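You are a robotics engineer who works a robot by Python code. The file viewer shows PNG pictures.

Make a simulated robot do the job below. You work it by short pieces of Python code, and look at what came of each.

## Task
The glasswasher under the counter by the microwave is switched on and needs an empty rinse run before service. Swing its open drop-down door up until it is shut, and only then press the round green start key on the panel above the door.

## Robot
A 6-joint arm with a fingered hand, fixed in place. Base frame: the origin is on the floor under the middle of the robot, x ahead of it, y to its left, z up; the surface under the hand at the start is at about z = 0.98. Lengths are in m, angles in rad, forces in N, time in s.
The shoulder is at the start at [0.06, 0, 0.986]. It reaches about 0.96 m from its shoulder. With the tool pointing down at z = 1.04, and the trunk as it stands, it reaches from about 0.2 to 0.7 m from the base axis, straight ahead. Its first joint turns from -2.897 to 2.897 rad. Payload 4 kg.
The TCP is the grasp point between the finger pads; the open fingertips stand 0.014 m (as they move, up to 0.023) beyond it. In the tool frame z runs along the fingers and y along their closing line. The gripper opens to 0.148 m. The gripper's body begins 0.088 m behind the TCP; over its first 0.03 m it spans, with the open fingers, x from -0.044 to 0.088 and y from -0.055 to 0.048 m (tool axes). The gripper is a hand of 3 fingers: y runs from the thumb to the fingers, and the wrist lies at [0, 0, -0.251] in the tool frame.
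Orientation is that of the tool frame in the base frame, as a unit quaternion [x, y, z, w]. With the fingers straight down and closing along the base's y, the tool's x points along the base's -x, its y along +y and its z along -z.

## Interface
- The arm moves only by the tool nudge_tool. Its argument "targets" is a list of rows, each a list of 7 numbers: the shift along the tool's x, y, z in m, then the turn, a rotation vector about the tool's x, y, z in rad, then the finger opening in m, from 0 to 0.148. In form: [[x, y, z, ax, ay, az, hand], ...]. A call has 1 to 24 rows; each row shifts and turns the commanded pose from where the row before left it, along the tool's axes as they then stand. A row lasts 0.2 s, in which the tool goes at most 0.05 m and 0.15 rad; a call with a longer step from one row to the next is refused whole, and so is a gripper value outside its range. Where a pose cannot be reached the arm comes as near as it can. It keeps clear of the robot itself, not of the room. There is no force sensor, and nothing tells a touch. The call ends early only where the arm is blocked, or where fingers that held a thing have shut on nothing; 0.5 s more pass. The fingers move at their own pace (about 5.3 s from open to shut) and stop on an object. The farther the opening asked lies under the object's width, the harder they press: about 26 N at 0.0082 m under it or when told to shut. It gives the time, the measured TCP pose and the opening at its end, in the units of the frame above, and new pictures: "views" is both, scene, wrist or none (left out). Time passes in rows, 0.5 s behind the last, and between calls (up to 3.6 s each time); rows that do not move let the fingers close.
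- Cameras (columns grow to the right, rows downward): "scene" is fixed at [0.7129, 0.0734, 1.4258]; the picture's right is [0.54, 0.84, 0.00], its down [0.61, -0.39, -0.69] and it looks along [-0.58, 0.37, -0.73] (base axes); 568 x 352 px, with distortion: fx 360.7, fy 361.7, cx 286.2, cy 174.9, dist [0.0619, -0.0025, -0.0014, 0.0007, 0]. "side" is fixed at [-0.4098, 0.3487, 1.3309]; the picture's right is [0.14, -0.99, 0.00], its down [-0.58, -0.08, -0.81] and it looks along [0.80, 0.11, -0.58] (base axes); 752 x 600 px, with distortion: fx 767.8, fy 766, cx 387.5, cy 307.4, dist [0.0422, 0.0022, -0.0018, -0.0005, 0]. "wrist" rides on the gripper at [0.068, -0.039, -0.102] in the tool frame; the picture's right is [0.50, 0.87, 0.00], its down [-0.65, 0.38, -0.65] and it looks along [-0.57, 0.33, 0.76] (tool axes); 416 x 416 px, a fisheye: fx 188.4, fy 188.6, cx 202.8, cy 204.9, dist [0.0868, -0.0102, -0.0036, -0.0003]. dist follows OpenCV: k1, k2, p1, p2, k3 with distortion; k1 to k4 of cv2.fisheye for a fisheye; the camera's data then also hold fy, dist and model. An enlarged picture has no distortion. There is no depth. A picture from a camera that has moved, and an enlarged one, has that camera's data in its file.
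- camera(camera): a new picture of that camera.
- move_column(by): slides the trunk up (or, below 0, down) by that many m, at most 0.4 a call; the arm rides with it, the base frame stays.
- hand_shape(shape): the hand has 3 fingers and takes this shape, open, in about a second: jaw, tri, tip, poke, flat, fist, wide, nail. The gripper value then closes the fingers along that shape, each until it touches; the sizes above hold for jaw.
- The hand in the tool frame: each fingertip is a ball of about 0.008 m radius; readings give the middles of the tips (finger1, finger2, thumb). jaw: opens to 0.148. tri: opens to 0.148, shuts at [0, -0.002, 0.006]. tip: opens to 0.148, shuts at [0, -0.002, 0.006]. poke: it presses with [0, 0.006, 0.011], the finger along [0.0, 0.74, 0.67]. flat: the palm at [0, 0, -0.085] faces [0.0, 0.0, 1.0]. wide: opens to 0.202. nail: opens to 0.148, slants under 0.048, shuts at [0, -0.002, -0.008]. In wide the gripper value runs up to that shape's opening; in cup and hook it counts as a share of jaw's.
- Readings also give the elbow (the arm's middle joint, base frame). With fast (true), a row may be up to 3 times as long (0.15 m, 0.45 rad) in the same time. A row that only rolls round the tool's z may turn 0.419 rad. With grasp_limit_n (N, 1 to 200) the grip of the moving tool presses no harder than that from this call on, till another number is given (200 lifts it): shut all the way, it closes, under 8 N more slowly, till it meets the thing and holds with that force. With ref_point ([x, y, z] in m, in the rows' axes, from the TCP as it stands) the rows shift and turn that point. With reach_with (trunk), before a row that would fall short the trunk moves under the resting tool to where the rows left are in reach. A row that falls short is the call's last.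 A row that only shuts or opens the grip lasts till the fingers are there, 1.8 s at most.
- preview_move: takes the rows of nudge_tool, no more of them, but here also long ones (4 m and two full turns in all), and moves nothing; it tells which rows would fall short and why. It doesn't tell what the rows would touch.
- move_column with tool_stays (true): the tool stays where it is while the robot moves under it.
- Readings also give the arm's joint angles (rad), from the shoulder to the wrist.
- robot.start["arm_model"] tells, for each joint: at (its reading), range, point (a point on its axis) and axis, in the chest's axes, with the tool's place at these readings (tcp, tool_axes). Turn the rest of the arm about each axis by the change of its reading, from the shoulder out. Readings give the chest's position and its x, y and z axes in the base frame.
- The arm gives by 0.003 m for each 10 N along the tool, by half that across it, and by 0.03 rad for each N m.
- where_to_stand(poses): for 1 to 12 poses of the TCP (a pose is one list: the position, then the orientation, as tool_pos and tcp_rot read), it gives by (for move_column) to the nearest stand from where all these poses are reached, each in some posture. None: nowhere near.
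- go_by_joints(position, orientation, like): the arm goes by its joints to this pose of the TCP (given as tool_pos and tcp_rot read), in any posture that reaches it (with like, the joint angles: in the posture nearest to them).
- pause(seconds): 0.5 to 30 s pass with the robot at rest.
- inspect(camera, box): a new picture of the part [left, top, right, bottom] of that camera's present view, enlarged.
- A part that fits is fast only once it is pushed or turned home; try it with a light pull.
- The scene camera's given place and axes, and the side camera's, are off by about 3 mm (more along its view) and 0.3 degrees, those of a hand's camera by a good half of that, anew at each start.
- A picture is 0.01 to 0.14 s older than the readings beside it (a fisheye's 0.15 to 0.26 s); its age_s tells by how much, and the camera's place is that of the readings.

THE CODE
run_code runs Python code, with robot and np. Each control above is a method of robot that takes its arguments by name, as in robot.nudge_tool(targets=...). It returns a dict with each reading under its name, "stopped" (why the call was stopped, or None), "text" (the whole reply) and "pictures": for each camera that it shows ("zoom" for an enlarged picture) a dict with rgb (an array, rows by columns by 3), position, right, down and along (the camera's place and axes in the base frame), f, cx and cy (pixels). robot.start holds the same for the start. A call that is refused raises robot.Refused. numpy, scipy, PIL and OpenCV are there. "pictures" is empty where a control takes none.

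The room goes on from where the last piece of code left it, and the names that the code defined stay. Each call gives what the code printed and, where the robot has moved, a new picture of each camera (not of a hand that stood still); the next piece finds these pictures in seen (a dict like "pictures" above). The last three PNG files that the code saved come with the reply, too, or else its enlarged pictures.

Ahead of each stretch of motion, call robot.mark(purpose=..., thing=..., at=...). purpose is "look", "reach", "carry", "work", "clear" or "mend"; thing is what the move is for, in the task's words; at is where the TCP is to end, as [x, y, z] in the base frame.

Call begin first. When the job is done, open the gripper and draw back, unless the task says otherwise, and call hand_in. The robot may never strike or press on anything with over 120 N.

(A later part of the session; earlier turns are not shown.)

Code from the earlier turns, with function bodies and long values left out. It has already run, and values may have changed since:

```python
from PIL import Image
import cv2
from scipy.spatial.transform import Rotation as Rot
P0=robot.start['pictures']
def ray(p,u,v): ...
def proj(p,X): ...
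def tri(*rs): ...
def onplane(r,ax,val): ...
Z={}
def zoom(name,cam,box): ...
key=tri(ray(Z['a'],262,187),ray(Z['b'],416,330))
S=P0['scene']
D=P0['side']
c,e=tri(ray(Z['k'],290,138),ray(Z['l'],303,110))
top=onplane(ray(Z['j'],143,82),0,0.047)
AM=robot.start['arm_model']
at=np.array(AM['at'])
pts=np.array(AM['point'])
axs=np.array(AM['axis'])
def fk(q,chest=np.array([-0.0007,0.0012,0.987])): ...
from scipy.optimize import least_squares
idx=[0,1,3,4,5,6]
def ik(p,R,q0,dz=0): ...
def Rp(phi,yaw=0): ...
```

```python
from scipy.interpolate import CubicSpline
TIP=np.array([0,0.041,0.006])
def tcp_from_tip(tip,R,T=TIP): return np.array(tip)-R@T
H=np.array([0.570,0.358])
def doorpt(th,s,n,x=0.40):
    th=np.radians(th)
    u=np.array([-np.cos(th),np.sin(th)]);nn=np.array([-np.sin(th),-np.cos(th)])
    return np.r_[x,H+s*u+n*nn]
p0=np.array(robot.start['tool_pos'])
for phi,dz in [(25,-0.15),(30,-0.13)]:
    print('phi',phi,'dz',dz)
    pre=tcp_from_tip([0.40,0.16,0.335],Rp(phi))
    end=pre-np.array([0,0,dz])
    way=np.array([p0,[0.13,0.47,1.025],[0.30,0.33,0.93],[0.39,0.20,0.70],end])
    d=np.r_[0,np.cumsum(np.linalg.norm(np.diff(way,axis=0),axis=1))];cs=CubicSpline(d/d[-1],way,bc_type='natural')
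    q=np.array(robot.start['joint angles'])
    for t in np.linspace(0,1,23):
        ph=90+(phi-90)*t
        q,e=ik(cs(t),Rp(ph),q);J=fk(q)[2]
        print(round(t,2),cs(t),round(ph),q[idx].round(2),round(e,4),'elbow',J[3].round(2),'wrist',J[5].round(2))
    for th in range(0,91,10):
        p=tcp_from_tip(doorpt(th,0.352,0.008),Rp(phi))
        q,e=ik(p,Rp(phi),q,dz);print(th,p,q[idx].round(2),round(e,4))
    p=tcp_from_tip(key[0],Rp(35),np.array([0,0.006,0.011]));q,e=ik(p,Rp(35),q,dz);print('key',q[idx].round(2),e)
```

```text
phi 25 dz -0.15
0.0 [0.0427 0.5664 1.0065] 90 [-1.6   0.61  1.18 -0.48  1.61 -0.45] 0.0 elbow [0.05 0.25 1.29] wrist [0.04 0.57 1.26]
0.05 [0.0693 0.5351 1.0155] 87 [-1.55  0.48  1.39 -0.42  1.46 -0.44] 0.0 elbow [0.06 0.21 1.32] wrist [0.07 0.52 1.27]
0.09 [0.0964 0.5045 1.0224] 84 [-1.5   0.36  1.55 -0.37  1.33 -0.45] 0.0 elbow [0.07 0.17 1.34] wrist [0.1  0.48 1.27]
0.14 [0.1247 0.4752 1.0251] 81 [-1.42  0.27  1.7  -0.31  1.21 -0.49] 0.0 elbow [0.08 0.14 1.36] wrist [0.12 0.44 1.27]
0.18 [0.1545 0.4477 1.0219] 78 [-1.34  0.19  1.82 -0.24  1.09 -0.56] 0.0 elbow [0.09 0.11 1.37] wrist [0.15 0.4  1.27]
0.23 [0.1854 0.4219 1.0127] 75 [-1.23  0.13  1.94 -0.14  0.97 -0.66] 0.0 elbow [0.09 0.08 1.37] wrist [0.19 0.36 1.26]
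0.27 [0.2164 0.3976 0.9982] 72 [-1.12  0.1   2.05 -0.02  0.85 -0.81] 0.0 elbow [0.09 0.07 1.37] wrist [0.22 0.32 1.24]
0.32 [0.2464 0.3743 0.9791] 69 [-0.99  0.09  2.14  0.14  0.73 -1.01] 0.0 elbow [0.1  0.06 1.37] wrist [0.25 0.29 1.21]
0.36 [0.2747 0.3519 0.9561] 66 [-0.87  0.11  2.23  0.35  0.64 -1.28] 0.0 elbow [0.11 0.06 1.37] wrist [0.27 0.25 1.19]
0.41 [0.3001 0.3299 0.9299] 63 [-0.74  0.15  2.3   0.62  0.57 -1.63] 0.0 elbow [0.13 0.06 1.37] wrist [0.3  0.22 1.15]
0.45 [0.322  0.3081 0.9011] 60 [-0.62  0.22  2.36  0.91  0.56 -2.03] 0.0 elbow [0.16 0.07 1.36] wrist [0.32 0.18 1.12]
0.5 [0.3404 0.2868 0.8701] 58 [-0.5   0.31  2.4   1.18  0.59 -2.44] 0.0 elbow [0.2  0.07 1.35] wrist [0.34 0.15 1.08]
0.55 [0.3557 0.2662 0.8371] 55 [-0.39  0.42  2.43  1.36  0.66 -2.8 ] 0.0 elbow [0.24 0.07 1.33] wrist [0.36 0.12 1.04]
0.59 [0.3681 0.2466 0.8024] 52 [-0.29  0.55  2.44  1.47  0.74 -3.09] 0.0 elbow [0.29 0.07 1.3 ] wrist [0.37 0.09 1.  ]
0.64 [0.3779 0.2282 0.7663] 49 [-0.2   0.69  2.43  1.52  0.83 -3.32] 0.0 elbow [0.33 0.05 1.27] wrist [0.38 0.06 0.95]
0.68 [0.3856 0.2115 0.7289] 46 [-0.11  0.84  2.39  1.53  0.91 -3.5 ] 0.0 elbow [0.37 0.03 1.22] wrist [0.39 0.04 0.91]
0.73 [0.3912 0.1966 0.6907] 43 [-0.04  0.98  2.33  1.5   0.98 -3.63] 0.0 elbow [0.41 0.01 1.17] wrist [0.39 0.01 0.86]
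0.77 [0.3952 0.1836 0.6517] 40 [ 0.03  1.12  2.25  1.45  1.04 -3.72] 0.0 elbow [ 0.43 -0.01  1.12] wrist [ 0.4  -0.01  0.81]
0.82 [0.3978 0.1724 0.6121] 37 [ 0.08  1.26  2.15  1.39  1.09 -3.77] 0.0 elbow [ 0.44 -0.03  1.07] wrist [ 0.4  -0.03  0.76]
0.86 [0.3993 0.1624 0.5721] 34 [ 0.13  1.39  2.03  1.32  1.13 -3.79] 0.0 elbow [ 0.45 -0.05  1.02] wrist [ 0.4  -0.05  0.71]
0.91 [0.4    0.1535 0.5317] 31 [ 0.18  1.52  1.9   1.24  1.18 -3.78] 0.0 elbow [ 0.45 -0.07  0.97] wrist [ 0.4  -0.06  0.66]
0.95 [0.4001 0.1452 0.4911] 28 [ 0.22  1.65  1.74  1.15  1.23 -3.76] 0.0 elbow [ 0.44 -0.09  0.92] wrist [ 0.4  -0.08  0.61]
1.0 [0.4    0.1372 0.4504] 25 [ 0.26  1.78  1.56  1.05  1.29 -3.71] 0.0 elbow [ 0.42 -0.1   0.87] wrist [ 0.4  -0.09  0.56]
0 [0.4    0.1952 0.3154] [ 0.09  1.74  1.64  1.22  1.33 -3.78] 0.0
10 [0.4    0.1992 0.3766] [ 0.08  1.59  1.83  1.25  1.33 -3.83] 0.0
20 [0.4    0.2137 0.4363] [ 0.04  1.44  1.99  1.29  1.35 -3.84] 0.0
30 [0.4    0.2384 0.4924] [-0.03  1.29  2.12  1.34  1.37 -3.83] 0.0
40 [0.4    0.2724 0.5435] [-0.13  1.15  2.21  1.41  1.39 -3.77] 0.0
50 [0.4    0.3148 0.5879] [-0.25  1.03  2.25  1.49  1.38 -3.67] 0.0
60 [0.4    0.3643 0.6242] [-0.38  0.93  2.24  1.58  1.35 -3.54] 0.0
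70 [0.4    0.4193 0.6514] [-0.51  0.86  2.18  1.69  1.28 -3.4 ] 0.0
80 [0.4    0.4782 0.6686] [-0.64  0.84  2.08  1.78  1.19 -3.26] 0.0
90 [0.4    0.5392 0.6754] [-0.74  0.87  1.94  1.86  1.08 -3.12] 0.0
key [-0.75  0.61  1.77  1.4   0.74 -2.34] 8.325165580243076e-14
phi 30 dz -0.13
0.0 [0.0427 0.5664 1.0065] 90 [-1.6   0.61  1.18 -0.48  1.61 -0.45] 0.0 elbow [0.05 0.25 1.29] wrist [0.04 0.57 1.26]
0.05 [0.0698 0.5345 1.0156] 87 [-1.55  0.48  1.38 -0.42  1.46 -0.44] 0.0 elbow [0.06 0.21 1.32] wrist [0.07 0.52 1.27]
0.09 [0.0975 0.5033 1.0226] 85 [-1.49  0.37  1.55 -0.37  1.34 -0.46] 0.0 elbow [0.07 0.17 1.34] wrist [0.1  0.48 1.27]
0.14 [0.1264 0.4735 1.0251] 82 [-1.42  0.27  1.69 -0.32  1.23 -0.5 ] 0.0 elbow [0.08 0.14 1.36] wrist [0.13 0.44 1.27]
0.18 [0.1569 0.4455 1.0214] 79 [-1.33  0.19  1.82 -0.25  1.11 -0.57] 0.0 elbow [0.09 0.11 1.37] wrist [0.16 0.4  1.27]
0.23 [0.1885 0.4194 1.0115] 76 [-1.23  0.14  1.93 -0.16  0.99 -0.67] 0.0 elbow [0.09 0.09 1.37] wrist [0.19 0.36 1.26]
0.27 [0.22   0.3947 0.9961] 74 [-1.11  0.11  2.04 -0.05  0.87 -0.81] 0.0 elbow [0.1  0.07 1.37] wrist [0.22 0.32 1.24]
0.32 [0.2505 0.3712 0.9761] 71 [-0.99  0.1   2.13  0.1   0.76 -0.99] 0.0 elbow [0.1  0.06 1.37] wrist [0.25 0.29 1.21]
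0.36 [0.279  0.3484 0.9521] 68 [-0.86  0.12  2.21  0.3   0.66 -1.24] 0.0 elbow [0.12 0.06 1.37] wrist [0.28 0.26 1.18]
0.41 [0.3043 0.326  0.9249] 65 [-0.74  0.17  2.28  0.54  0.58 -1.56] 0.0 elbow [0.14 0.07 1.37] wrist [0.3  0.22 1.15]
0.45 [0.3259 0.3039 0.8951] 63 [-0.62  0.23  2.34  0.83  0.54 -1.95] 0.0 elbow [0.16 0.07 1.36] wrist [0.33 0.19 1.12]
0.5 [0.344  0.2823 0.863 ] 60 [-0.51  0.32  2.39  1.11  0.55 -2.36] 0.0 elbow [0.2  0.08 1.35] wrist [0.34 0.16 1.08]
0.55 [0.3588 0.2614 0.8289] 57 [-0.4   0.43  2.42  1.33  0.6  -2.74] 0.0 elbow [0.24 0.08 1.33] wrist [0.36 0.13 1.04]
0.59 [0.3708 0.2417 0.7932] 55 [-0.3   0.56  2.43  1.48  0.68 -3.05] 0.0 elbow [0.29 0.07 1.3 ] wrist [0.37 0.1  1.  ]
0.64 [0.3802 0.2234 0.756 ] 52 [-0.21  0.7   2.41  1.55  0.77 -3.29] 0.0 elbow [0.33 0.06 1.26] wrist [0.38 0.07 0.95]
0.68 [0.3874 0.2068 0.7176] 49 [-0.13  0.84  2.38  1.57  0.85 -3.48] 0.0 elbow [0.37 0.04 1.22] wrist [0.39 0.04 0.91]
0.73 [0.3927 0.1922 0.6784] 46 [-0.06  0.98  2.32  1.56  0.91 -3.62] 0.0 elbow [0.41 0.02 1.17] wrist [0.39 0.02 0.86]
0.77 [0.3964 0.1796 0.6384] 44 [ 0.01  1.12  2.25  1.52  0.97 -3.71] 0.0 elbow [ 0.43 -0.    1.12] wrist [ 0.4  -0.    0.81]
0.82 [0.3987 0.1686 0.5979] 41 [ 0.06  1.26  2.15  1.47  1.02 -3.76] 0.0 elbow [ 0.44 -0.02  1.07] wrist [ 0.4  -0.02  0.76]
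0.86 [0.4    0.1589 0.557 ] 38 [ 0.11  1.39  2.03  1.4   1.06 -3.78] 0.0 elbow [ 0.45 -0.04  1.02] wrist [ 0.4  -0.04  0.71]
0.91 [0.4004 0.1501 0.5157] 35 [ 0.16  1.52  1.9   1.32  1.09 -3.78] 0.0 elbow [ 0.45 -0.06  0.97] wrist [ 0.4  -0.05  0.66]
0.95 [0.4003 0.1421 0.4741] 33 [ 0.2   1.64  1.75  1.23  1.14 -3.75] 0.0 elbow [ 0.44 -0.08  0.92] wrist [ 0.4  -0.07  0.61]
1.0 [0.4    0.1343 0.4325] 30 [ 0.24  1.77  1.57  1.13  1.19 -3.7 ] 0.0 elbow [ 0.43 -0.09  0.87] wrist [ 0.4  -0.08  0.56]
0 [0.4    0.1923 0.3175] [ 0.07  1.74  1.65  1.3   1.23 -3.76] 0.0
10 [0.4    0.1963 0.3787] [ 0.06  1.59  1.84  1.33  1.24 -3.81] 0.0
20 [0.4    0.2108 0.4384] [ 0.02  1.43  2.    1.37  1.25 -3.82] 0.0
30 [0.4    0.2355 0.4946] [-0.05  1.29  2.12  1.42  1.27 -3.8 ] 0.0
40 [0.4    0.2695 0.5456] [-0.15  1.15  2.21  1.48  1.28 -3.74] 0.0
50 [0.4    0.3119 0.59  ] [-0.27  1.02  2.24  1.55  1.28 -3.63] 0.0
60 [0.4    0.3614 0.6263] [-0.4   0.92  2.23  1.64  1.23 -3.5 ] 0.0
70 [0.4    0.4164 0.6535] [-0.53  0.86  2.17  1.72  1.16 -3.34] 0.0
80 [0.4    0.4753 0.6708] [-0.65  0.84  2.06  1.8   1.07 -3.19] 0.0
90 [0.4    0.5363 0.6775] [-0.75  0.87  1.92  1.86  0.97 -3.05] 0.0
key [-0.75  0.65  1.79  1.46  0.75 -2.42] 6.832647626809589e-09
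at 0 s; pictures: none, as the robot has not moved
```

```python
from scipy.spatial.transform import Slerp
def Rh(phi,roll=120,yaw=0): return Rp(phi,yaw)@Rot.from_euler('z',roll,degrees=True).as_matrix()
F1=np.array([0.0707,0.041,0.006]);TH=np.array([0,-0.082,0.006]);F2=np.array([-0.0707,0.041,0.006])
MID=(F1+TH)/2
def rows_from(p,R,poses,g):
    rows=[]
    for i,(pn,Rn) in enumerate(poses):
        gi=g[i] if hasattr(g,'__len__') else g
        rows.append([*map(float,R.T@(pn-p)),*map(float,Rot.from_matrix(R.T@Rn).as_rotvec()),float(gi)])
        p,R=pn,Rn
    return rows
def ease(n,a=3,b=3):
    v=np.ones(n)
    for i in range(a): v[i]=min(v[i],(i+1)/(a+1))
    for i in range(b): v[-1-i]=min(v[-1-i],(i+1)/(b+1))
    return np.minimum(np.cumsum(v)/v.sum(),1)
R0=Rot.from_quat(robot.start['tcp_rot']).as_matrix()
phi=25;dz=-0.15
R1=Rh(phi)
pre=tcp_from_tip([0.40,0.16,0.33],R1,MID)
end=pre-np.array([0,0,dz])
way=np.array([p0,[0.13,0.47,1.02],[0.29,0.32,0.92],[0.385,0.19,0.70],end])
d=np.r_[0,np.cumsum(np.linalg.norm(np.diff(way,axis=0),axis=1))];cs=CubicSpline(d/d[-1],way,bc_type='natural')
sl=Slerp([0,1],Rot.from_matrix([R0,R1]))
poses=[(cs(t),sl(t).as_matrix()) for t in ease(23)]
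q=np.array(robot.start['joint angles'])
for p,R in poses:
    q,e=ik(p,R,q);J=fk(q)[2]
    print(p.round(3),q[idx].round(2),round(e,4),'wr',J[5].round(2),'tips',[(p+R@T).round(3).tolist() for T in (F1,F2,TH)])
rows1=rows_from(p0,R0,poses,0.148)
print(np.max([np.linalg.norm(r[:3]) for r in rows1]),np.max([np.linalg.norm(r[3:6]) for r in rows1]))
print(robot.preview_move(targets=rows1)['text'])
```

```text
[0.05  0.558 1.009] [-1.58  0.58  1.23 -0.46  1.58 -0.44] 0.0 wr [0.05 0.56 1.26] tips [[-0.02, 0.6, 1.004], [0.122, 0.597, 1.002], [0.048, 0.476, 1.002]]
[0.065 0.541 1.013] [-1.54  0.51  1.33 -0.4   1.51 -0.41] 0.0 wr [0.08 0.53 1.26] tips [[-0.003, 0.587, 1.011], [0.138, 0.577, 1.005], [0.059, 0.459, 1.005]]
[0.087 0.515 1.018] [-1.48  0.43  1.46 -0.32  1.43 -0.4 ] 0.0 wr [0.11 0.5  1.27] tips [[0.023, 0.566, 1.02], [0.162, 0.547, 1.007], [0.076, 0.435, 1.008]]
[0.118 0.482 1.021] [-1.37  0.33  1.61 -0.21  1.34 -0.41] 0.0 wr [0.15 0.46 1.27] tips [[0.058, 0.538, 1.028], [0.195, 0.507, 1.007], [0.098, 0.403, 1.009]]
[0.149 0.451 1.017] [-1.26  0.26  1.74 -0.1   1.26 -0.45] 0.0 wr [0.19 0.41 1.26] tips [[0.096, 0.512, 1.03], [0.227, 0.469, 0.999], [0.122, 0.375, 1.004]]
[0.181 0.421 1.006] [-1.13  0.22  1.86  0.01  1.18 -0.52] 0.0 wr [0.24 0.37 1.25] tips [[0.134, 0.486, 1.024], [0.259, 0.433, 0.984], [0.146, 0.348, 0.993]]
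[0.212 0.393 0.989] [-0.99  0.2   1.96  0.13  1.12 -0.62] 0.0 wr [0.28 0.33 1.22] tips [[0.173, 0.461, 1.012], [0.29, 0.398, 0.963], [0.17, 0.323, 0.976]]
[0.243 0.365 0.967] [-0.85  0.21  2.04  0.26  1.07 -0.75] 0.0 wr [0.31 0.29 1.2 ] tips [[0.211, 0.436, 0.994], [0.319, 0.365, 0.937], [0.193, 0.301, 0.954]]
[0.271 0.339 0.941] [-0.71  0.25  2.11  0.38  1.03 -0.89] 0.0 wr [0.35 0.25 1.16] tips [[0.248, 0.411, 0.972], [0.345, 0.332, 0.906], [0.215, 0.279, 0.929]]
[0.297 0.313 0.911] [-0.58  0.32  2.17  0.49  1.01 -1.03] 0.0 wr [0.38 0.21 1.12] tips [[0.282, 0.386, 0.946], [0.368, 0.301, 0.872], [0.235, 0.259, 0.901]]
[0.319 0.288 0.879] [-0.46  0.41  2.2   0.6   0.99 -1.17] 0.0 wr [0.4  0.17 1.08] tips [[0.313, 0.36, 0.917], [0.386, 0.271, 0.835], [0.253, 0.24, 0.871]]
[0.339 0.264 0.845] [-0.35  0.51  2.22  0.7   0.98 -1.3 ] 0.0 wr [0.42 0.13 1.04] tips [[0.341, 0.335, 0.885], [0.401, 0.243, 0.797], [0.267, 0.223, 0.839]]
[0.355 0.241 0.809] [-0.24  0.63  2.22  0.79  0.99 -1.42] 0.0 wr [0.43 0.09 0.99] tips [[0.366, 0.31, 0.851], [0.412, 0.216, 0.756], [0.28, 0.207, 0.806]]
[0.368 0.22  0.771] [-0.15  0.76  2.21  0.86  1.   -1.53] 0.0 wr [0.44 0.06 0.95] tips [[0.388, 0.287, 0.814], [0.42, 0.192, 0.714], [0.29, 0.193, 0.771]]
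[0.379 0.202 0.731] [-0.07  0.89  2.17  0.92  1.02 -1.61] 0.0 wr [0.45 0.03 0.9 ] tips [[0.407, 0.265, 0.775], [0.425, 0.171, 0.67], [0.299, 0.182, 0.735]]
[0.387 0.186 0.689] [-0.    1.03  2.12  0.97  1.05 -1.67] 0.0 wr [0.45 0.   0.85] tips [[0.424, 0.245, 0.734], [0.426, 0.154, 0.625], [0.306, 0.174, 0.698]]
[0.392 0.173 0.647] [ 0.06  1.17  2.05  1.    1.08 -1.71] 0.0 wr [ 0.45 -0.02  0.79] tips [[0.437, 0.226, 0.691], [0.425, 0.14, 0.579], [0.311, 0.168, 0.66]]
[0.396 0.163 0.603] [ 0.11  1.31  1.97  1.03  1.12 -1.72] 0.0 wr [ 0.44 -0.04  0.74] tips [[0.448, 0.21, 0.646], [0.422, 0.129, 0.533], [0.316, 0.164, 0.621]]
[0.398 0.154 0.559] [ 0.16  1.44  1.87  1.04  1.16 -1.72] 0.0 wr [ 0.43 -0.06  0.69] tips [[0.456, 0.195, 0.6], [0.417, 0.121, 0.486], [0.32, 0.162, 0.581]]
[0.399 0.147 0.514] [ 0.2   1.58  1.75  1.05  1.21 -1.69] 0.0 wr [ 0.42 -0.07  0.63] tips [[0.463, 0.181, 0.552], [0.41, 0.115, 0.439], [0.323, 0.161, 0.541]]
[0.4   0.142 0.48 ] [ 0.23  1.69  1.65  1.05  1.25 -1.66] 0.0 wr [ 0.41 -0.08  0.59] tips [[0.467, 0.17, 0.516], [0.405, 0.111, 0.404], [0.326, 0.161, 0.511]]
[0.4   0.139 0.457] [ 0.25  1.76  1.58  1.05  1.27 -1.63] 0.0 wr [ 0.4  -0.09  0.56] tips [[0.47, 0.163, 0.492], [0.402, 0.109, 0.381], [0.328, 0.16, 0.49]]
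[0.4   0.137 0.446] [ 0.26  1.79  1.54  1.05  1.29 -1.62] 0.0 wr [ 0.4  -0.09  0.55] tips [[0.471, 0.16, 0.48], [0.4, 0.108, 0.369], [0.329, 0.16, 0.48]]
0.04691178987588687 0.11362914503289966
every row is in reach
fingertips at the last pose, as now bent (base frame): [[0.471, 0.16, 0.479], [0.4, 0.108, 0.368], [0.329, 0.16, 0.48]]
at 0 s; pictures: scene, wrist, side
```

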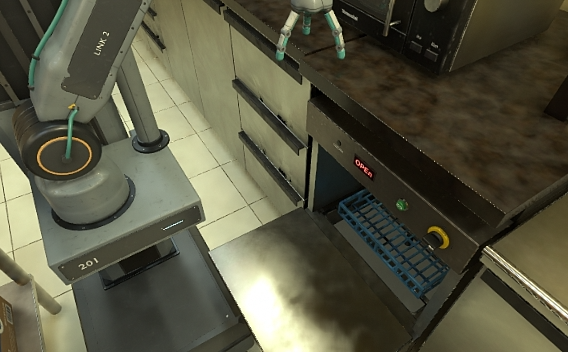

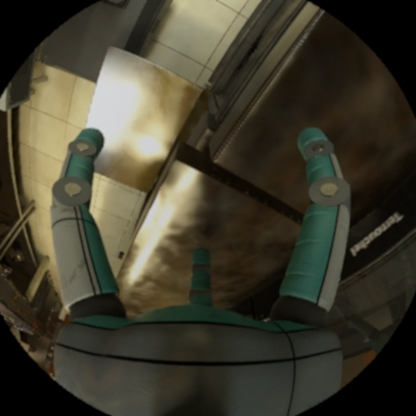

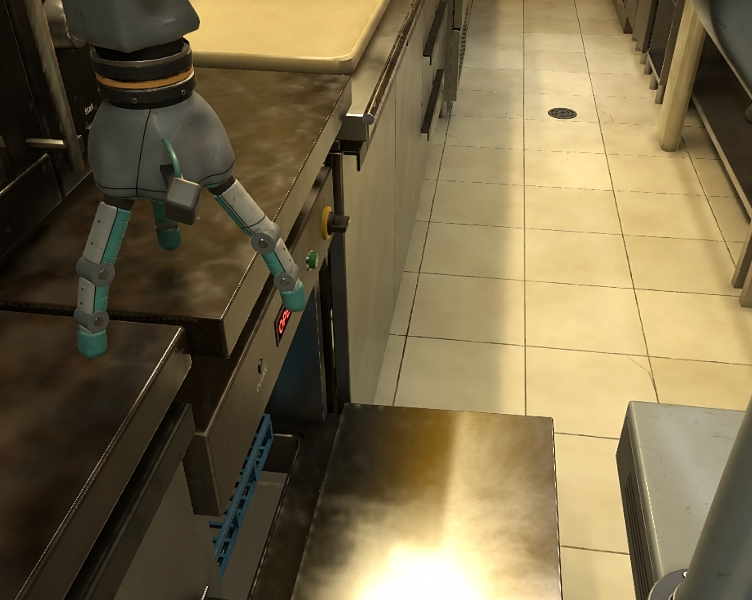

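```python
robot.mark(purpose="reach",thing="the glasswasher's drop-down door",at=[float(v) for v in pre])
r=robot.nudge_tool(targets=rows1)
print(r['text']);print(end,Rot.from_matrix(R1).as_quat())
```

```text
clock: 5.1
tool_pos: [0.4006, 0.1368, 0.4436]
tcp_rot: [0.728, 0.421, 0.268, -0.469]
grip_width: 0.1478
shape: jaw
fingertips: [[0.0707, 0.041, 0.0061], [-0.0702, 0.0409, 0.0063], [0.0, -0.0821, 0.0064]]
joint angles: [0.26, 1.796, 0.0, 1.534, 1.033, 1.297, -1.611]
elbow: [0.4193, -0.0942, 0.8624]
joints allow a turn about the tool's z of: [4.538, -1.396]
trunk travel left (down, up): [-0.417, 0.173]
chest position: [0.0017, 0.0003, 0.986]
chest axes: [[1.0, 0.0, -0.0006], [0.0, 1.0, -0.0002], [0.0006, 0.0002, 1.0]]
[0.4001 0.1373 0.4455] [ 0.7304  0.4217  0.2686 -0.4653]
at 5 s; pictures: scene, wrist, side
```

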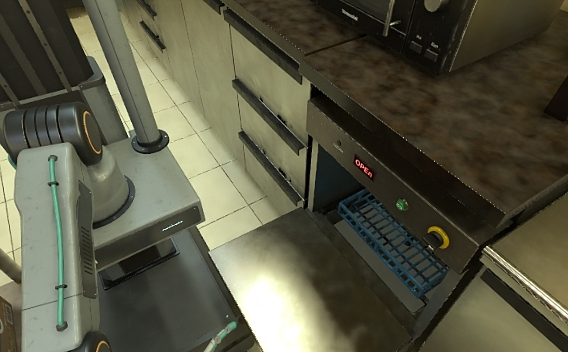

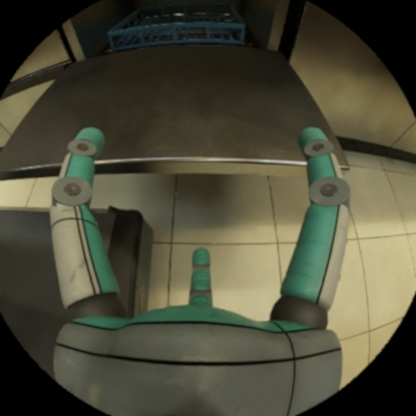

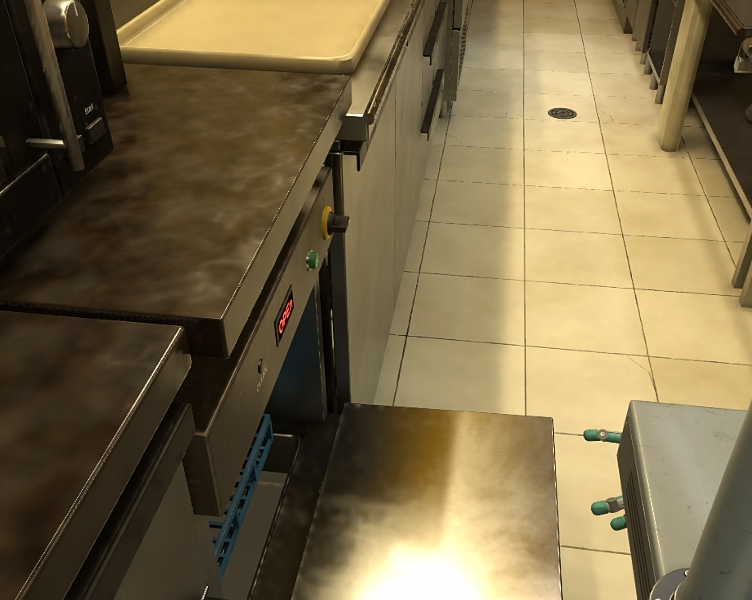

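```python
W1=seen['wrist'];print({k:v for k,v in W1.items() if k!='rgb'})
for v in (159,161,174):
    print(v,onplane(ray(W1,203,v),1,0.197),onplane(ray(W1,203,v),2,0.397))
print(onplane(ray(W1,190,47),1,0.566))
Rm=Rot.from_quat(r['tcp_rot']).as_matrix();pm=np.array(r['tool_pos'])
print(proj(seen['side'],[pm+Rm@np.array(t) for t in r['fingertips']]))
zoom('m','wrist',[140,120,270,210])
zoom('n','side',[530,400,650,550])
print(proj(Z['n'],[pm+Rm@np.array(t) for t in r['fingertips']]))
zoom('o','wrist',[80,0,320,100])
```

```text
{'position': array([0.4   , 0.0773, 0.5568]), 'right': array([ 1.    ,  0.0041, -0.0034]), 'down': array([ 0.0023, -0.9093, -0.4161]), 'along': array([-0.0048,  0.4161, -0.9093]), 'f': 188.4, 'cx': 202.8, 'cy': 204.9, 'fy': 188.6, 'dist': array([ 0.0868, -0.0102, -0.0036, -0.0003]), 'model': 'fisheye', 'age_s': 0.192}
159 [0.3992 0.197  0.4061] [0.3991 0.2042 0.397 ]
161 [0.3992 0.197  0.4028] [0.3992 0.2015 0.397 ]
174 [0.3991 0.197  0.379 ] [0.3992 0.1849 0.397 ]
[0.3672 0.566  0.382 ]
[[588.6841 435.7542]
 [615.1365 523.3065]
 [596.4176 508.2911]]
m {'position': array([0.4   , 0.0773, 0.5568]), 'right': array([ 1.    ,  0.0041, -0.0034]), 'down': array([ 0.0023, -0.9093, -0.4161]), 'along': array([-0.0048,  0.4161, -0.9093]), 'f': 553.8, 'cx': 200.2, 'cy': 336.1, 'age_s': 0.192, 'rgb': (416, 416, 3)}
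n {'position': array([-0.4098,  0.3487,  1.3309]), 'right': array([ 0.1388, -0.9903,  0.    ]), 'down': array([-0.5783, -0.0811, -0.8118]), 'along': array([ 0.8039,  0.1127, -0.584 ]), 'f': 3071.3, 'cx': -430.7, 'cy': -370.3, 'age_s': 0.08, 'rgb': (599, 752, 3)}
[[371.6294 143.2201]
 [474.9263 491.3482]
 [401.2141 432.103 ]]
o {'position': array([0.4   , 0.0773, 0.5568]), 'right': array([ 1.    ,  0.0041, -0.0034]), 'down': array([ 0.0023, -0.9093, -0.4161]), 'along': array([-0.0048,  0.4161, -0.9093]), 'f': 97.0, 'cx': 207.8, 'cy': 207.8, 'age_s': 0.192, 'rgb': (416, 416, 3)}
at 5 s; pictures: m.png, n.png, o.png
```

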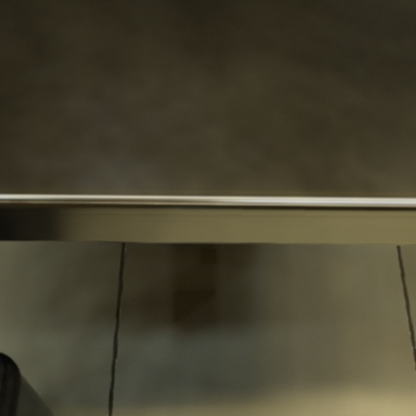

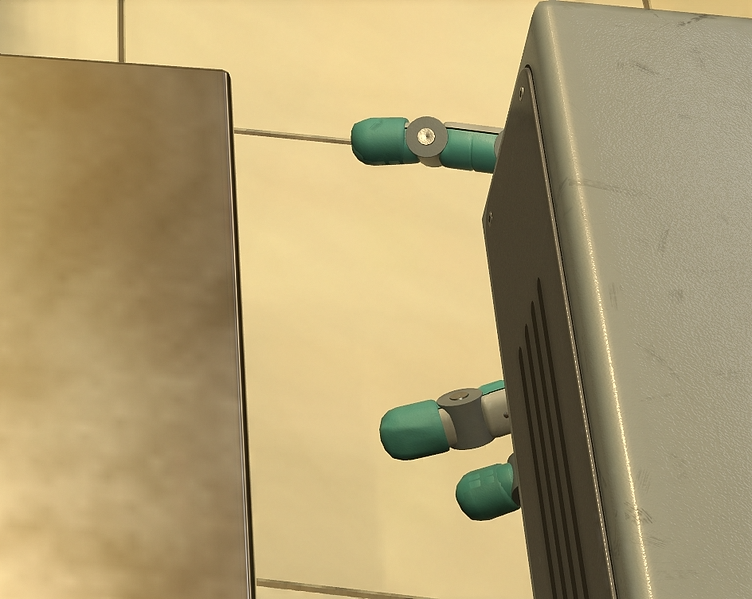

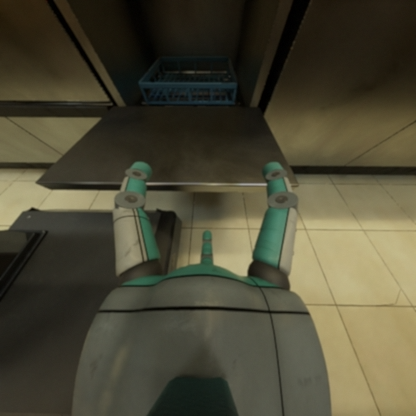

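```python
r=robot.move_column(by=-0.15)
print(r['text'])
```

```text
clock: 7.3
tool_pos: [0.4007, 0.1374, 0.2945]
tcp_rot: [0.729, 0.421, 0.269, -0.467]
grip_width: 0.1478
shape: jaw
fingertips: [[0.0707, 0.041, 0.0061], [-0.0702, 0.0409, 0.0063], [0.0, -0.0821, 0.0064]]
joint angles: [0.26, 1.791, 0.0, 1.541, 1.038, 1.293, -1.613]
elbow: [0.4232, -0.0973, 0.7166]
trunk travel left (down, up): [-0.267, 0.323]
chest position: [0.0015, 0.0006, 0.8361]
chest axes: [[1.0, 0.0, -0.0006], [0.0, 1.0, -0.0002], [0.0006, 0.0002, 1.0]]
at 7 s; pictures: scene, wrist, side
```

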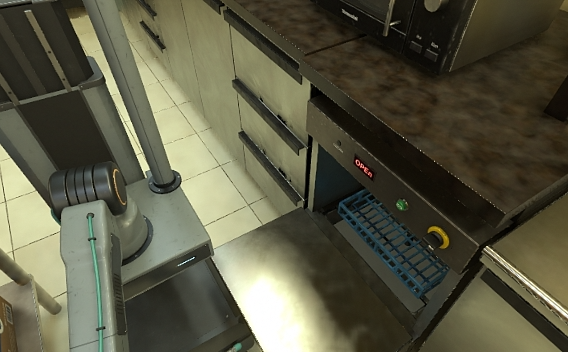

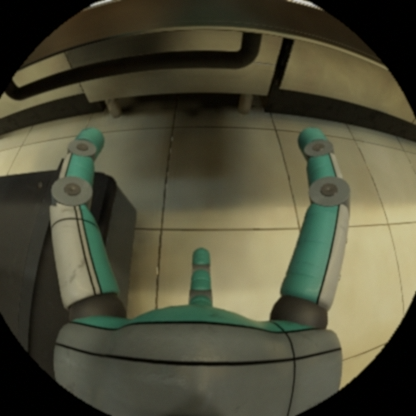

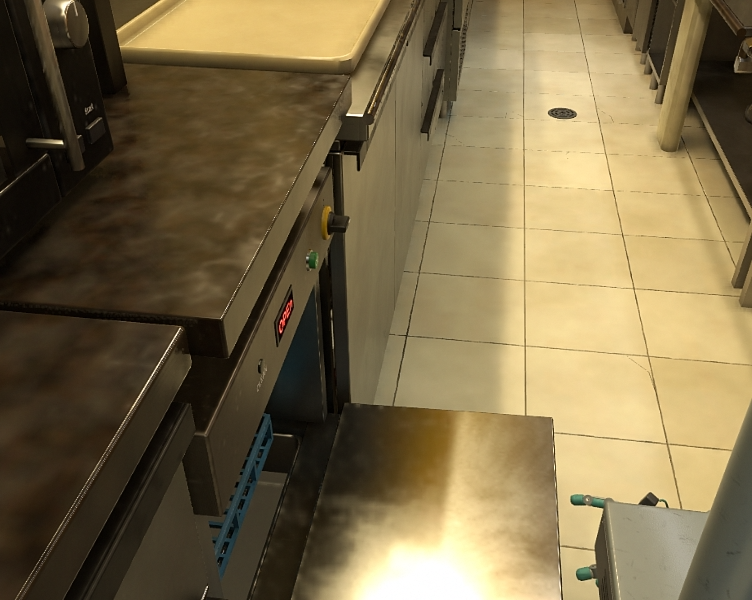

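```python
W2=seen['wrist'];print({k:v for k,v in W2.items() if k!='rgb'})
def rect(p,along,right,f=350,w=1000,h=500):
    along=np.array(along,float);along/=np.linalg.norm(along);right=np.array(right,float);down=np.cross(along,right)
    u,v=np.meshgrid(np.arange(w),np.arange(h))
    d=((u-w/2)/f)[...,None]*right+((v-h/2)/f)[...,None]*down+along
    uv=proj(p,p['position']+d.reshape(-1,3)).reshape(h,w,2).astype(np.float32)
    im=cv2.remap(p['rgb'],uv[...,0],uv[...,1],cv2.INTER_CUBIC)
    return dict(rgb=im,position=p['position'],right=right,down=down,along=along,f=f,cx=w/2,cy=h/2)
def gam(im,g=0.6): return (255*(im/255.)**g).astype(np.uint8)
Q=rect(W2,[0,1,-0.3],[1,0,0],f=300,w=1200,h=400)
Image.fromarray(gam(Q['rgb'])).save('q.png')
zoom('p','wrist',[190,0,290,90]);Image.fromarray(gam(Z['p']['rgb'])).resize((832,832),Image.LANCZOS).save('p.png')
Image.fromarray(gam(W2['rgb'][:140])).resize((1664,560),Image.BICUBIC).save('w2.png')
```

```text
{'position': array([0.4002, 0.077 , 0.4093]), 'right': array([ 1.    ,  0.001 , -0.0018]), 'down': array([ 0.0002, -0.9103, -0.4139]), 'along': array([-0.002 ,  0.4139, -0.9103]), 'f': 188.4, 'cx': 202.8, 'cy': 204.9, 'fy': 188.6, 'dist': array([ 0.0868, -0.0102, -0.0036, -0.0003]), 'model': 'fisheye', 'age_s': 0.195}
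p {'position': array([0.4002, 0.077 , 0.4093]), 'right': array([ 1.    ,  0.001 , -0.0018]), 'down': array([ 0.0002, -0.9103, -0.4139]), 'along': array([-0.002 ,  0.4139, -0.9103]), 'f': 379.6, 'cx': 83.8, 'cy': 671.4, 'age_s': 0.195, 'rgb': (416, 416, 3)}
at 7 s; pictures: q.png, p.png, w2.png
```

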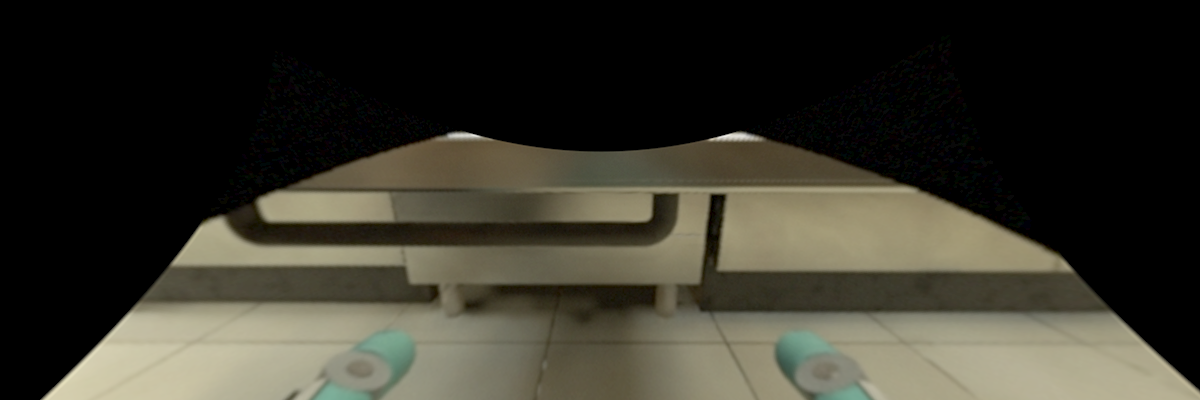

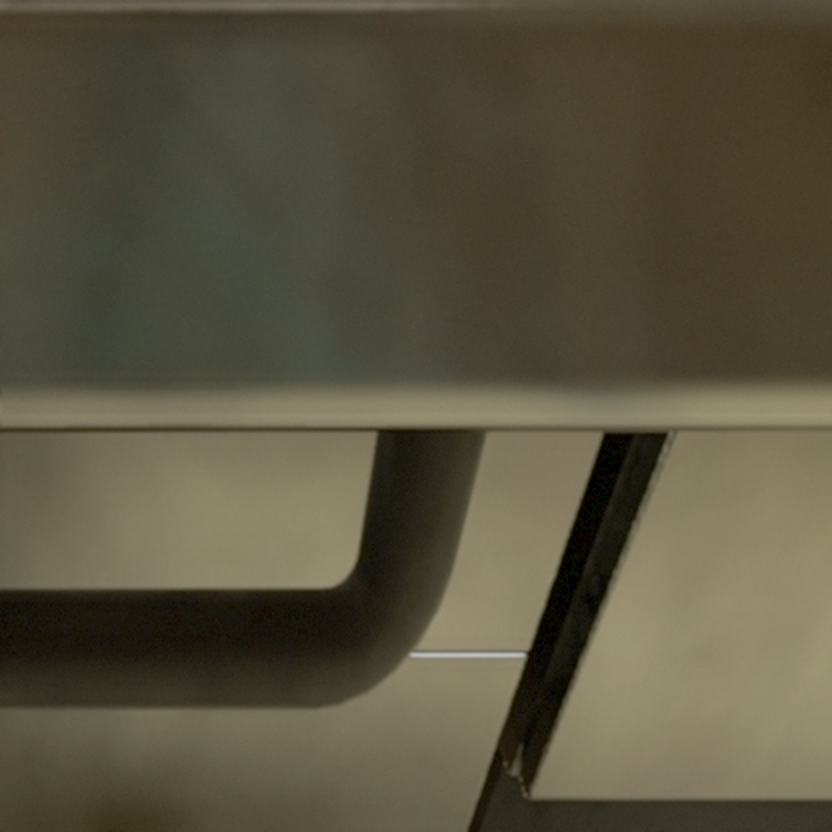

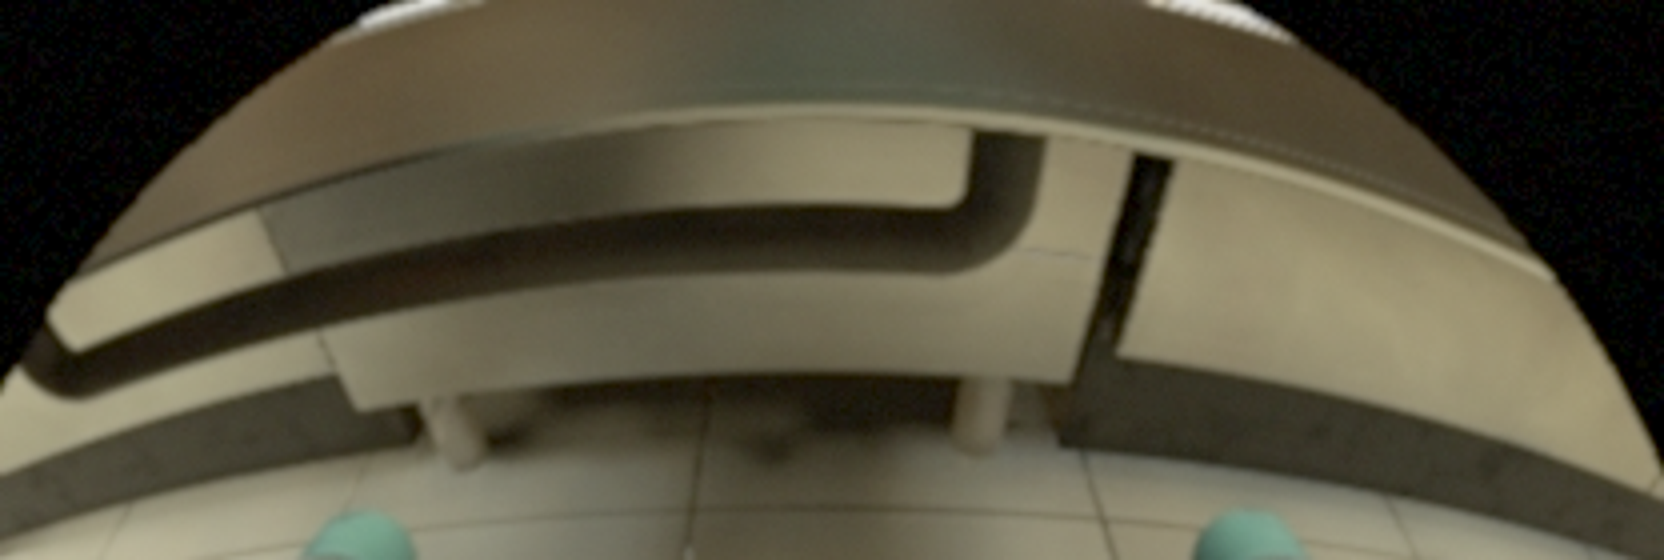

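```python
for y in [0.225,0.23,0.235,0.24,0.245,0.25]:
    a=onplane(ray(Q,664,212),1,y);b=onplane(ray(Q,242,212),1,y)
    print(y,a,b,(a[0]+b[0])/2,'bar z',onplane(ray(Z['p'],80,295),1,y)[2],onplane(ray(Z['p'],80,353),1,y)[2])
def tri2(r1,r2):
    (o1,d1),(o2,d2)=r1,r2
    t=np.linalg.solve(np.array([d1[1:],-d2[1:]]).T,o2[1:]-o1[1:]);return (o1+t[0]*d1)[1:]
print('lower edge',tri2(ray(Z['m'],200,243),ray(Z['p'],84,212)))
print('upper edge',tri2(ray(Z['m'],200,200),ray(Z['p'],84,2)))
print('seam',onplane(ray(Z['p'],235,328),1,0.572),onplane(ray(Z['p'],235,328),1,0.599))
```

```text
0.225 [0.4336 0.225  0.3584] [0.2136 0.225  0.3584] 0.32356730485564844 bar z 0.3531055336356874 0.33851820214494543
0.23 [0.4347 0.23   0.3566] [0.2073 0.23   0.3566] 0.3209783624521231 bar z 0.3512070719341904 0.3361269251903828
0.235 [0.4358 0.235  0.3549] [0.201  0.235  0.3549] 0.31838942004859766 bar z 0.34930861023269333 0.33373564823582014
0.24 [0.4369 0.24   0.3532] [0.1947 0.24   0.3532] 0.3158004776450723 bar z 0.3474101485311963 0.3313443712812575
0.245 [0.4381 0.245  0.3515] [0.1884 0.245  0.3515] 0.3132115352415469 bar z 0.34551168682969924 0.3289530943266948
0.25 [0.4392 0.25   0.3498] [0.182  0.25   0.3498] 0.3106225928380215 bar z 0.3436132251282022 0.32656181737213213
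lower edge [0.1998 0.3761]
upper edge [0.2031 0.398 ]
seam [0.5586 0.572  0.1947] [0.5673 0.599  0.183 ]
at 7 s; pictures: none, as the robot has not moved
```

```python
zoom('s1','side',[175,420,255,530]);Image.fromarray(gam(Z['s1']['rgb'])).save('s1.png')
zoom('s2','scene',[285,92,355,146]);Image.fromarray(gam(Z['s2']['rgb'])).save('s2.png')
zoom('s3','scene',[430,235,500,289]);Image.fromarray(gam(Z['s3']['rgb'])).save('s3.png')
```

```text
s1 {'position': array([-0.4098,  0.3487,  1.3309]), 'right': array([ 0.1388, -0.9903,  0.    ]), 'down': array([-0.5783, -0.0811, -0.8118]), 'along': array([ 0.8039,  0.1127, -0.584 ]), 'f': 4186.1, 'cx': 1312.4, 'cy': -613.8, 'age_s': 0.117, 'rgb': (599, 752, 3)}
s2 {'position': array([0.7129, 0.0734, 1.4258]), 'right': array([0.5367, 0.8438, 0.    ]), 'down': array([ 0.6135, -0.3902, -0.6865]), 'along': array([-0.5793,  0.3685, -0.7271]), 'f': 2358.2, 'cx': 63.7, 'cy': 538.5, 'age_s': 0.075, 'rgb': (351, 568, 3)}
s3 {'position': array([0.7129, 0.0734, 1.4258]), 'right': array([0.5367, 0.8438, 0.    ]), 'down': array([ 0.6135, -0.3902, -0.6865]), 'along': array([-0.5793,  0.3685, -0.7271]), 'f': 2368.8, 'cx': -867.5, 'cy': -386.3, 'age_s': 0.075, 'rgb': (351, 568, 3)}
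at 7 s; pictures: s1.png, s2.png, s3.png
```

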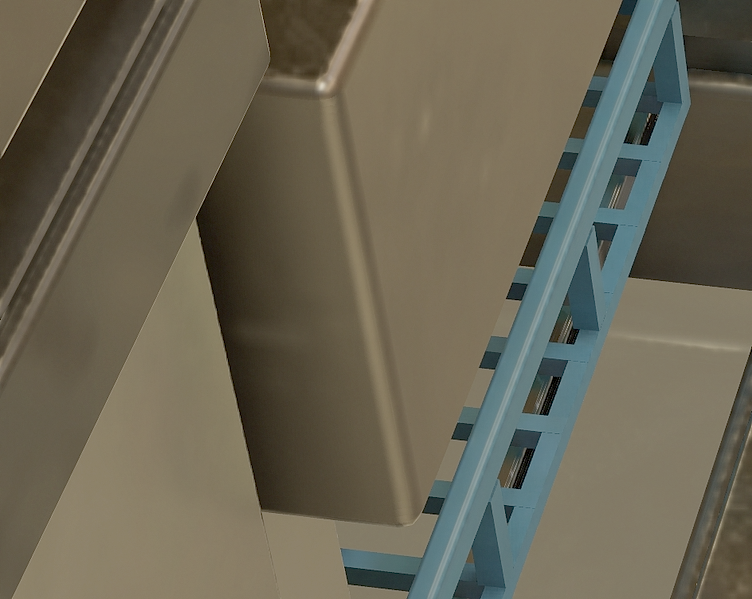

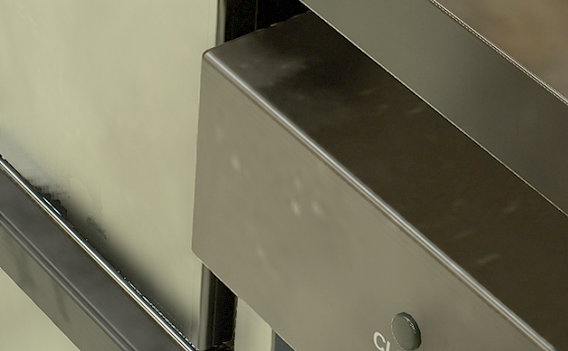

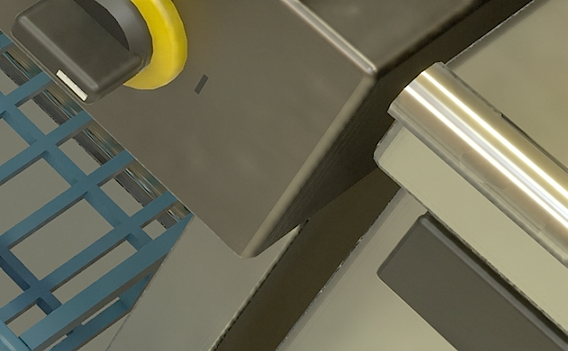

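```python
print('panel bottom',tri(ray(Z['s1'],416,527),ray(Z['s2'],191,251)))
print('panel top',tri(ray(Z['s1'],331,90),ray(Z['s2'],203,53)))
print(onplane(ray(Z['s3'],245,261),1,0.572),onplane(ray(Z['s3'],375,73),1,0.572))
print('door inner bottom edge by wrist1',onplane(ray(W1,190,47),1,0.566))
```

```text
panel bottom (array([0.0436, 0.5697, 0.7375]), [0.0020002178579495906, 0.002000217857949266])
panel top (array([0.0438, 0.5702, 0.8449]), [0.0017755198621341567, 0.0017755198621342548])
[0.592  0.572  0.7329] [0.5917 0.572  0.8426]
door inner bottom edge by wrist1 [0.3672 0.566  0.382 ]
at 7 s; pictures: none, as the robot has not moved
```

```python
def arcpt(al,rad,x=0.40):
    al=np.radians(al);return np.array([x,H[0]-rad*np.cos(al),H[1]+rad*np.sin(al)])
radf=lambda al: 0.351+0.002*al/90
tips=[[0.40,0.168,0.3305],[0.40,0.182,0.332],[0.40,0.197,0.336],[0.40,0.209,0.343],[0.40,0.217,0.352]]
als=[0.7,2.5,5,8,12,16.5,21,25.5,30,34.5,39,43.5,48,52.5,57,61.5,65.5,68.5,70]
tips+=[arcpt(a,radf(a)) for a in als]
poses=[(tcp_from_tip(t,R1,MID),R1) for t in tips]
cmd=(pre.copy(),R1)
rows2=rows_from(*cmd,poses,0.148)
pv=robot.preview_move(targets=rows2)['text'];print(len(rows2),pv)
if pv.startswith('every row'):
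    robot.mark(purpose="work",thing="the glasswasher's drop-down door",at=[float(v) for v in tcp_from_tip([0.40,0.566,0.711],R1,MID)])
    r=robot.nudge_tool(targets=rows2);cmd=poses[-1]
    print(r['text']);print(cmd[0])
```

```text
24 every row is in reach
fingertips at the last pose, as now bent (base frame): [[0.472, 0.448, 0.689], [0.401, 0.396, 0.578], [0.33, 0.448, 0.689]]
clock: 12.7
tool_pos: [0.4021, 0.4248, 0.654]
tcp_rot: [0.729, 0.421, 0.269, -0.468]
grip_width: 0.1477
shape: jaw
fingertips: [[0.0714, 0.0408, 0.0062], [-0.0702, 0.0409, 0.0063], [0.0004, -0.0829, 0.0062]]
joint angles: [-0.524, 0.857, 0.0, 2.169, 1.688, 1.279, -1.288]
elbow: [0.3393, 0.1577, 1.0635]
joints allow a turn about the tool's z of: [4.189, -1.745]
trunk travel left (down, up): [-0.267, 0.323]
chest position: [0.0008, 0.0009, 0.8361]
chest axes: [[1.0, 0.0, -0.0005], [0.0, 1.0, -0.0009], [0.0005, 0.0009, 1.0]]
[0.4001 0.4267 0.6548]
at 13 s; pictures: scene, wrist, side
```

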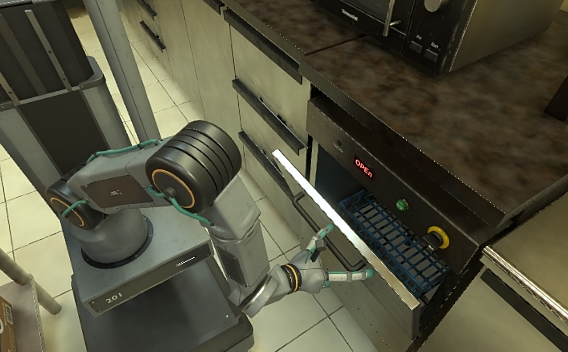

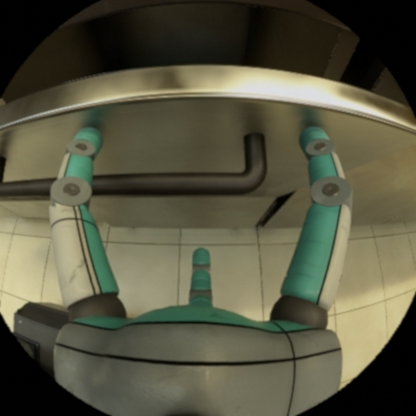

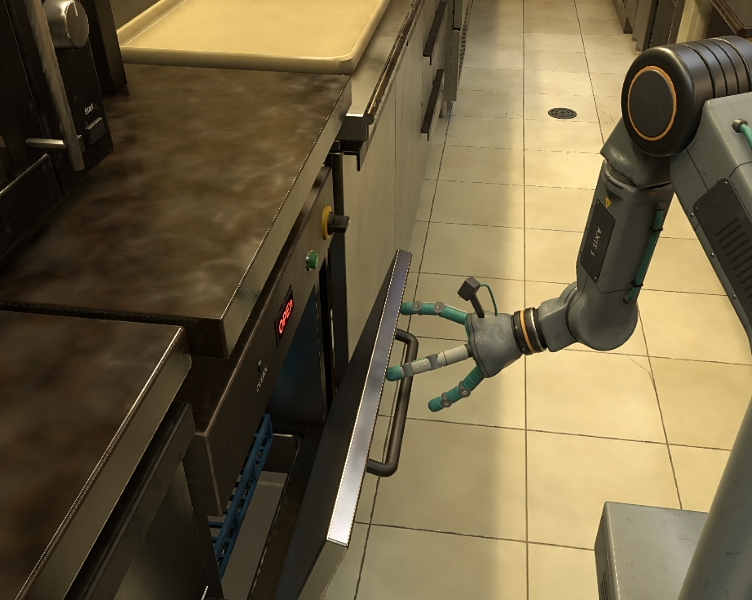

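```python
S=seen['scene'];D=seen['side']
a=tri(ray(S,271.5,153),ray(D,348,546));b=tri(ray(S,412,309),ray(D,411,252));print(a,b)
for X in (a[0],b[0]):
    v=X[1:]-H;print(np.linalg.norm(v),np.degrees(np.arctan2(v[1],-v[0])))
def tipsw(r):
    Rm=Rot.from_quat(r['tcp_rot']).as_matrix();return np.array([np.array(r['tool_pos'])+Rm@np.array(t) for t in r['fingertips']])
print(tipsw(r))
zoom('t','side',[350,280,470,400])
```

```text
(array([0.0469, 0.449 , 0.7107]), [0.0022600505162396114, 0.0022600505162396964]) (array([0.5887, 0.451 , 0.7129]), [0.0015973764667239396, 0.0015973764667239125])
0.37288934592411144 71.06629566077814
0.3743031707103738 71.46409811588745
[[0.4732 0.4478 0.689 ]
 [0.4023 0.3966 0.5775]
 [0.3305 0.4478 0.6895]]
t {'position': array([-0.4098,  0.3487,  1.3309]), 'right': array([ 0.1388, -0.9903,  0.    ]), 'down': array([-0.5783, -0.0811, -0.8118]), 'along': array([ 0.8039,  0.1127, -0.584 ]), 'f': 3823.6, 'cx': 264.1, 'cy': 136.5, 'age_s': 0.063, 'rgb': (599, 752, 3)}
at 13 s; pictures: t.png
```

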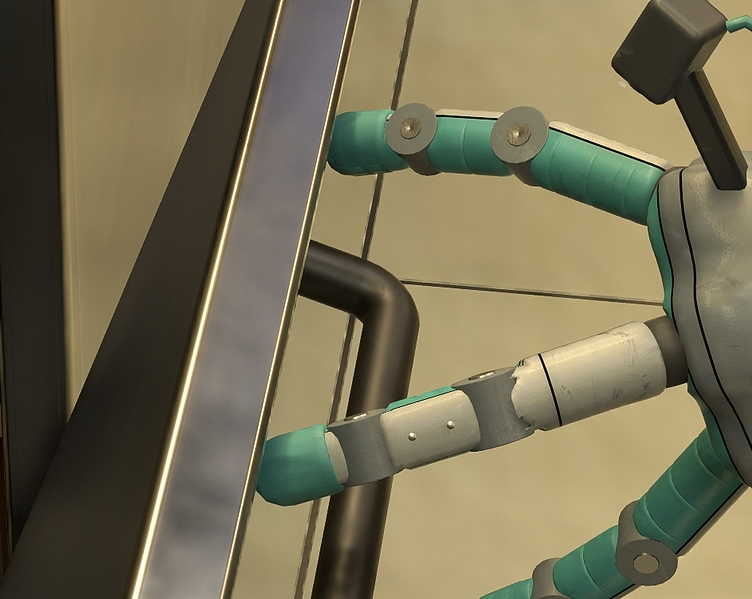

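```python
als=[71.5,74,77.5,81,84,86.3,88,89,89.6]
poses=[(tcp_from_tip(arcpt(a,0.354),R1,MID),R1) for a in als]
r=robot.nudge_tool(targets=rows_from(*cmd,poses,0.148));cmd=poses[-1]
print(r['text']);print(cmd[0]);print(tipsw(r))
```

```text
clock: 14.9
tool_pos: [0.4025, 0.5394, 0.6771]
tcp_rot: [0.728, 0.421, 0.271, -0.468]
grip_width: 0.1471
shape: jaw
fingertips: [[0.0717, 0.0421, 0.0047], [-0.0702, 0.0409, 0.0063], [0.0003, -0.0821, 0.0044]]
joint angles: [-0.74, 0.862, 0.0, 1.939, 1.854, 1.094, -1.033]
elbow: [0.2946, 0.2196, 1.0642]
joints allow a turn about the tool's z of: [4.014, -1.92]
trunk travel left (down, up): [-0.267, 0.323]
chest position: [0.0007, 0.0005, 0.836]
chest axes: [[1.0, -0.0003, -0.0003], [0.0003, 1.0, -0.0006], [0.0003, 0.0006, 1.0]]
[0.4001 0.5448 0.6775]
[[0.4747 0.5607 0.7126]
 [0.403  0.5114 0.6006]
 [0.3315 0.5605 0.7127]]
at 15 s; pictures: scene, wrist, side
```

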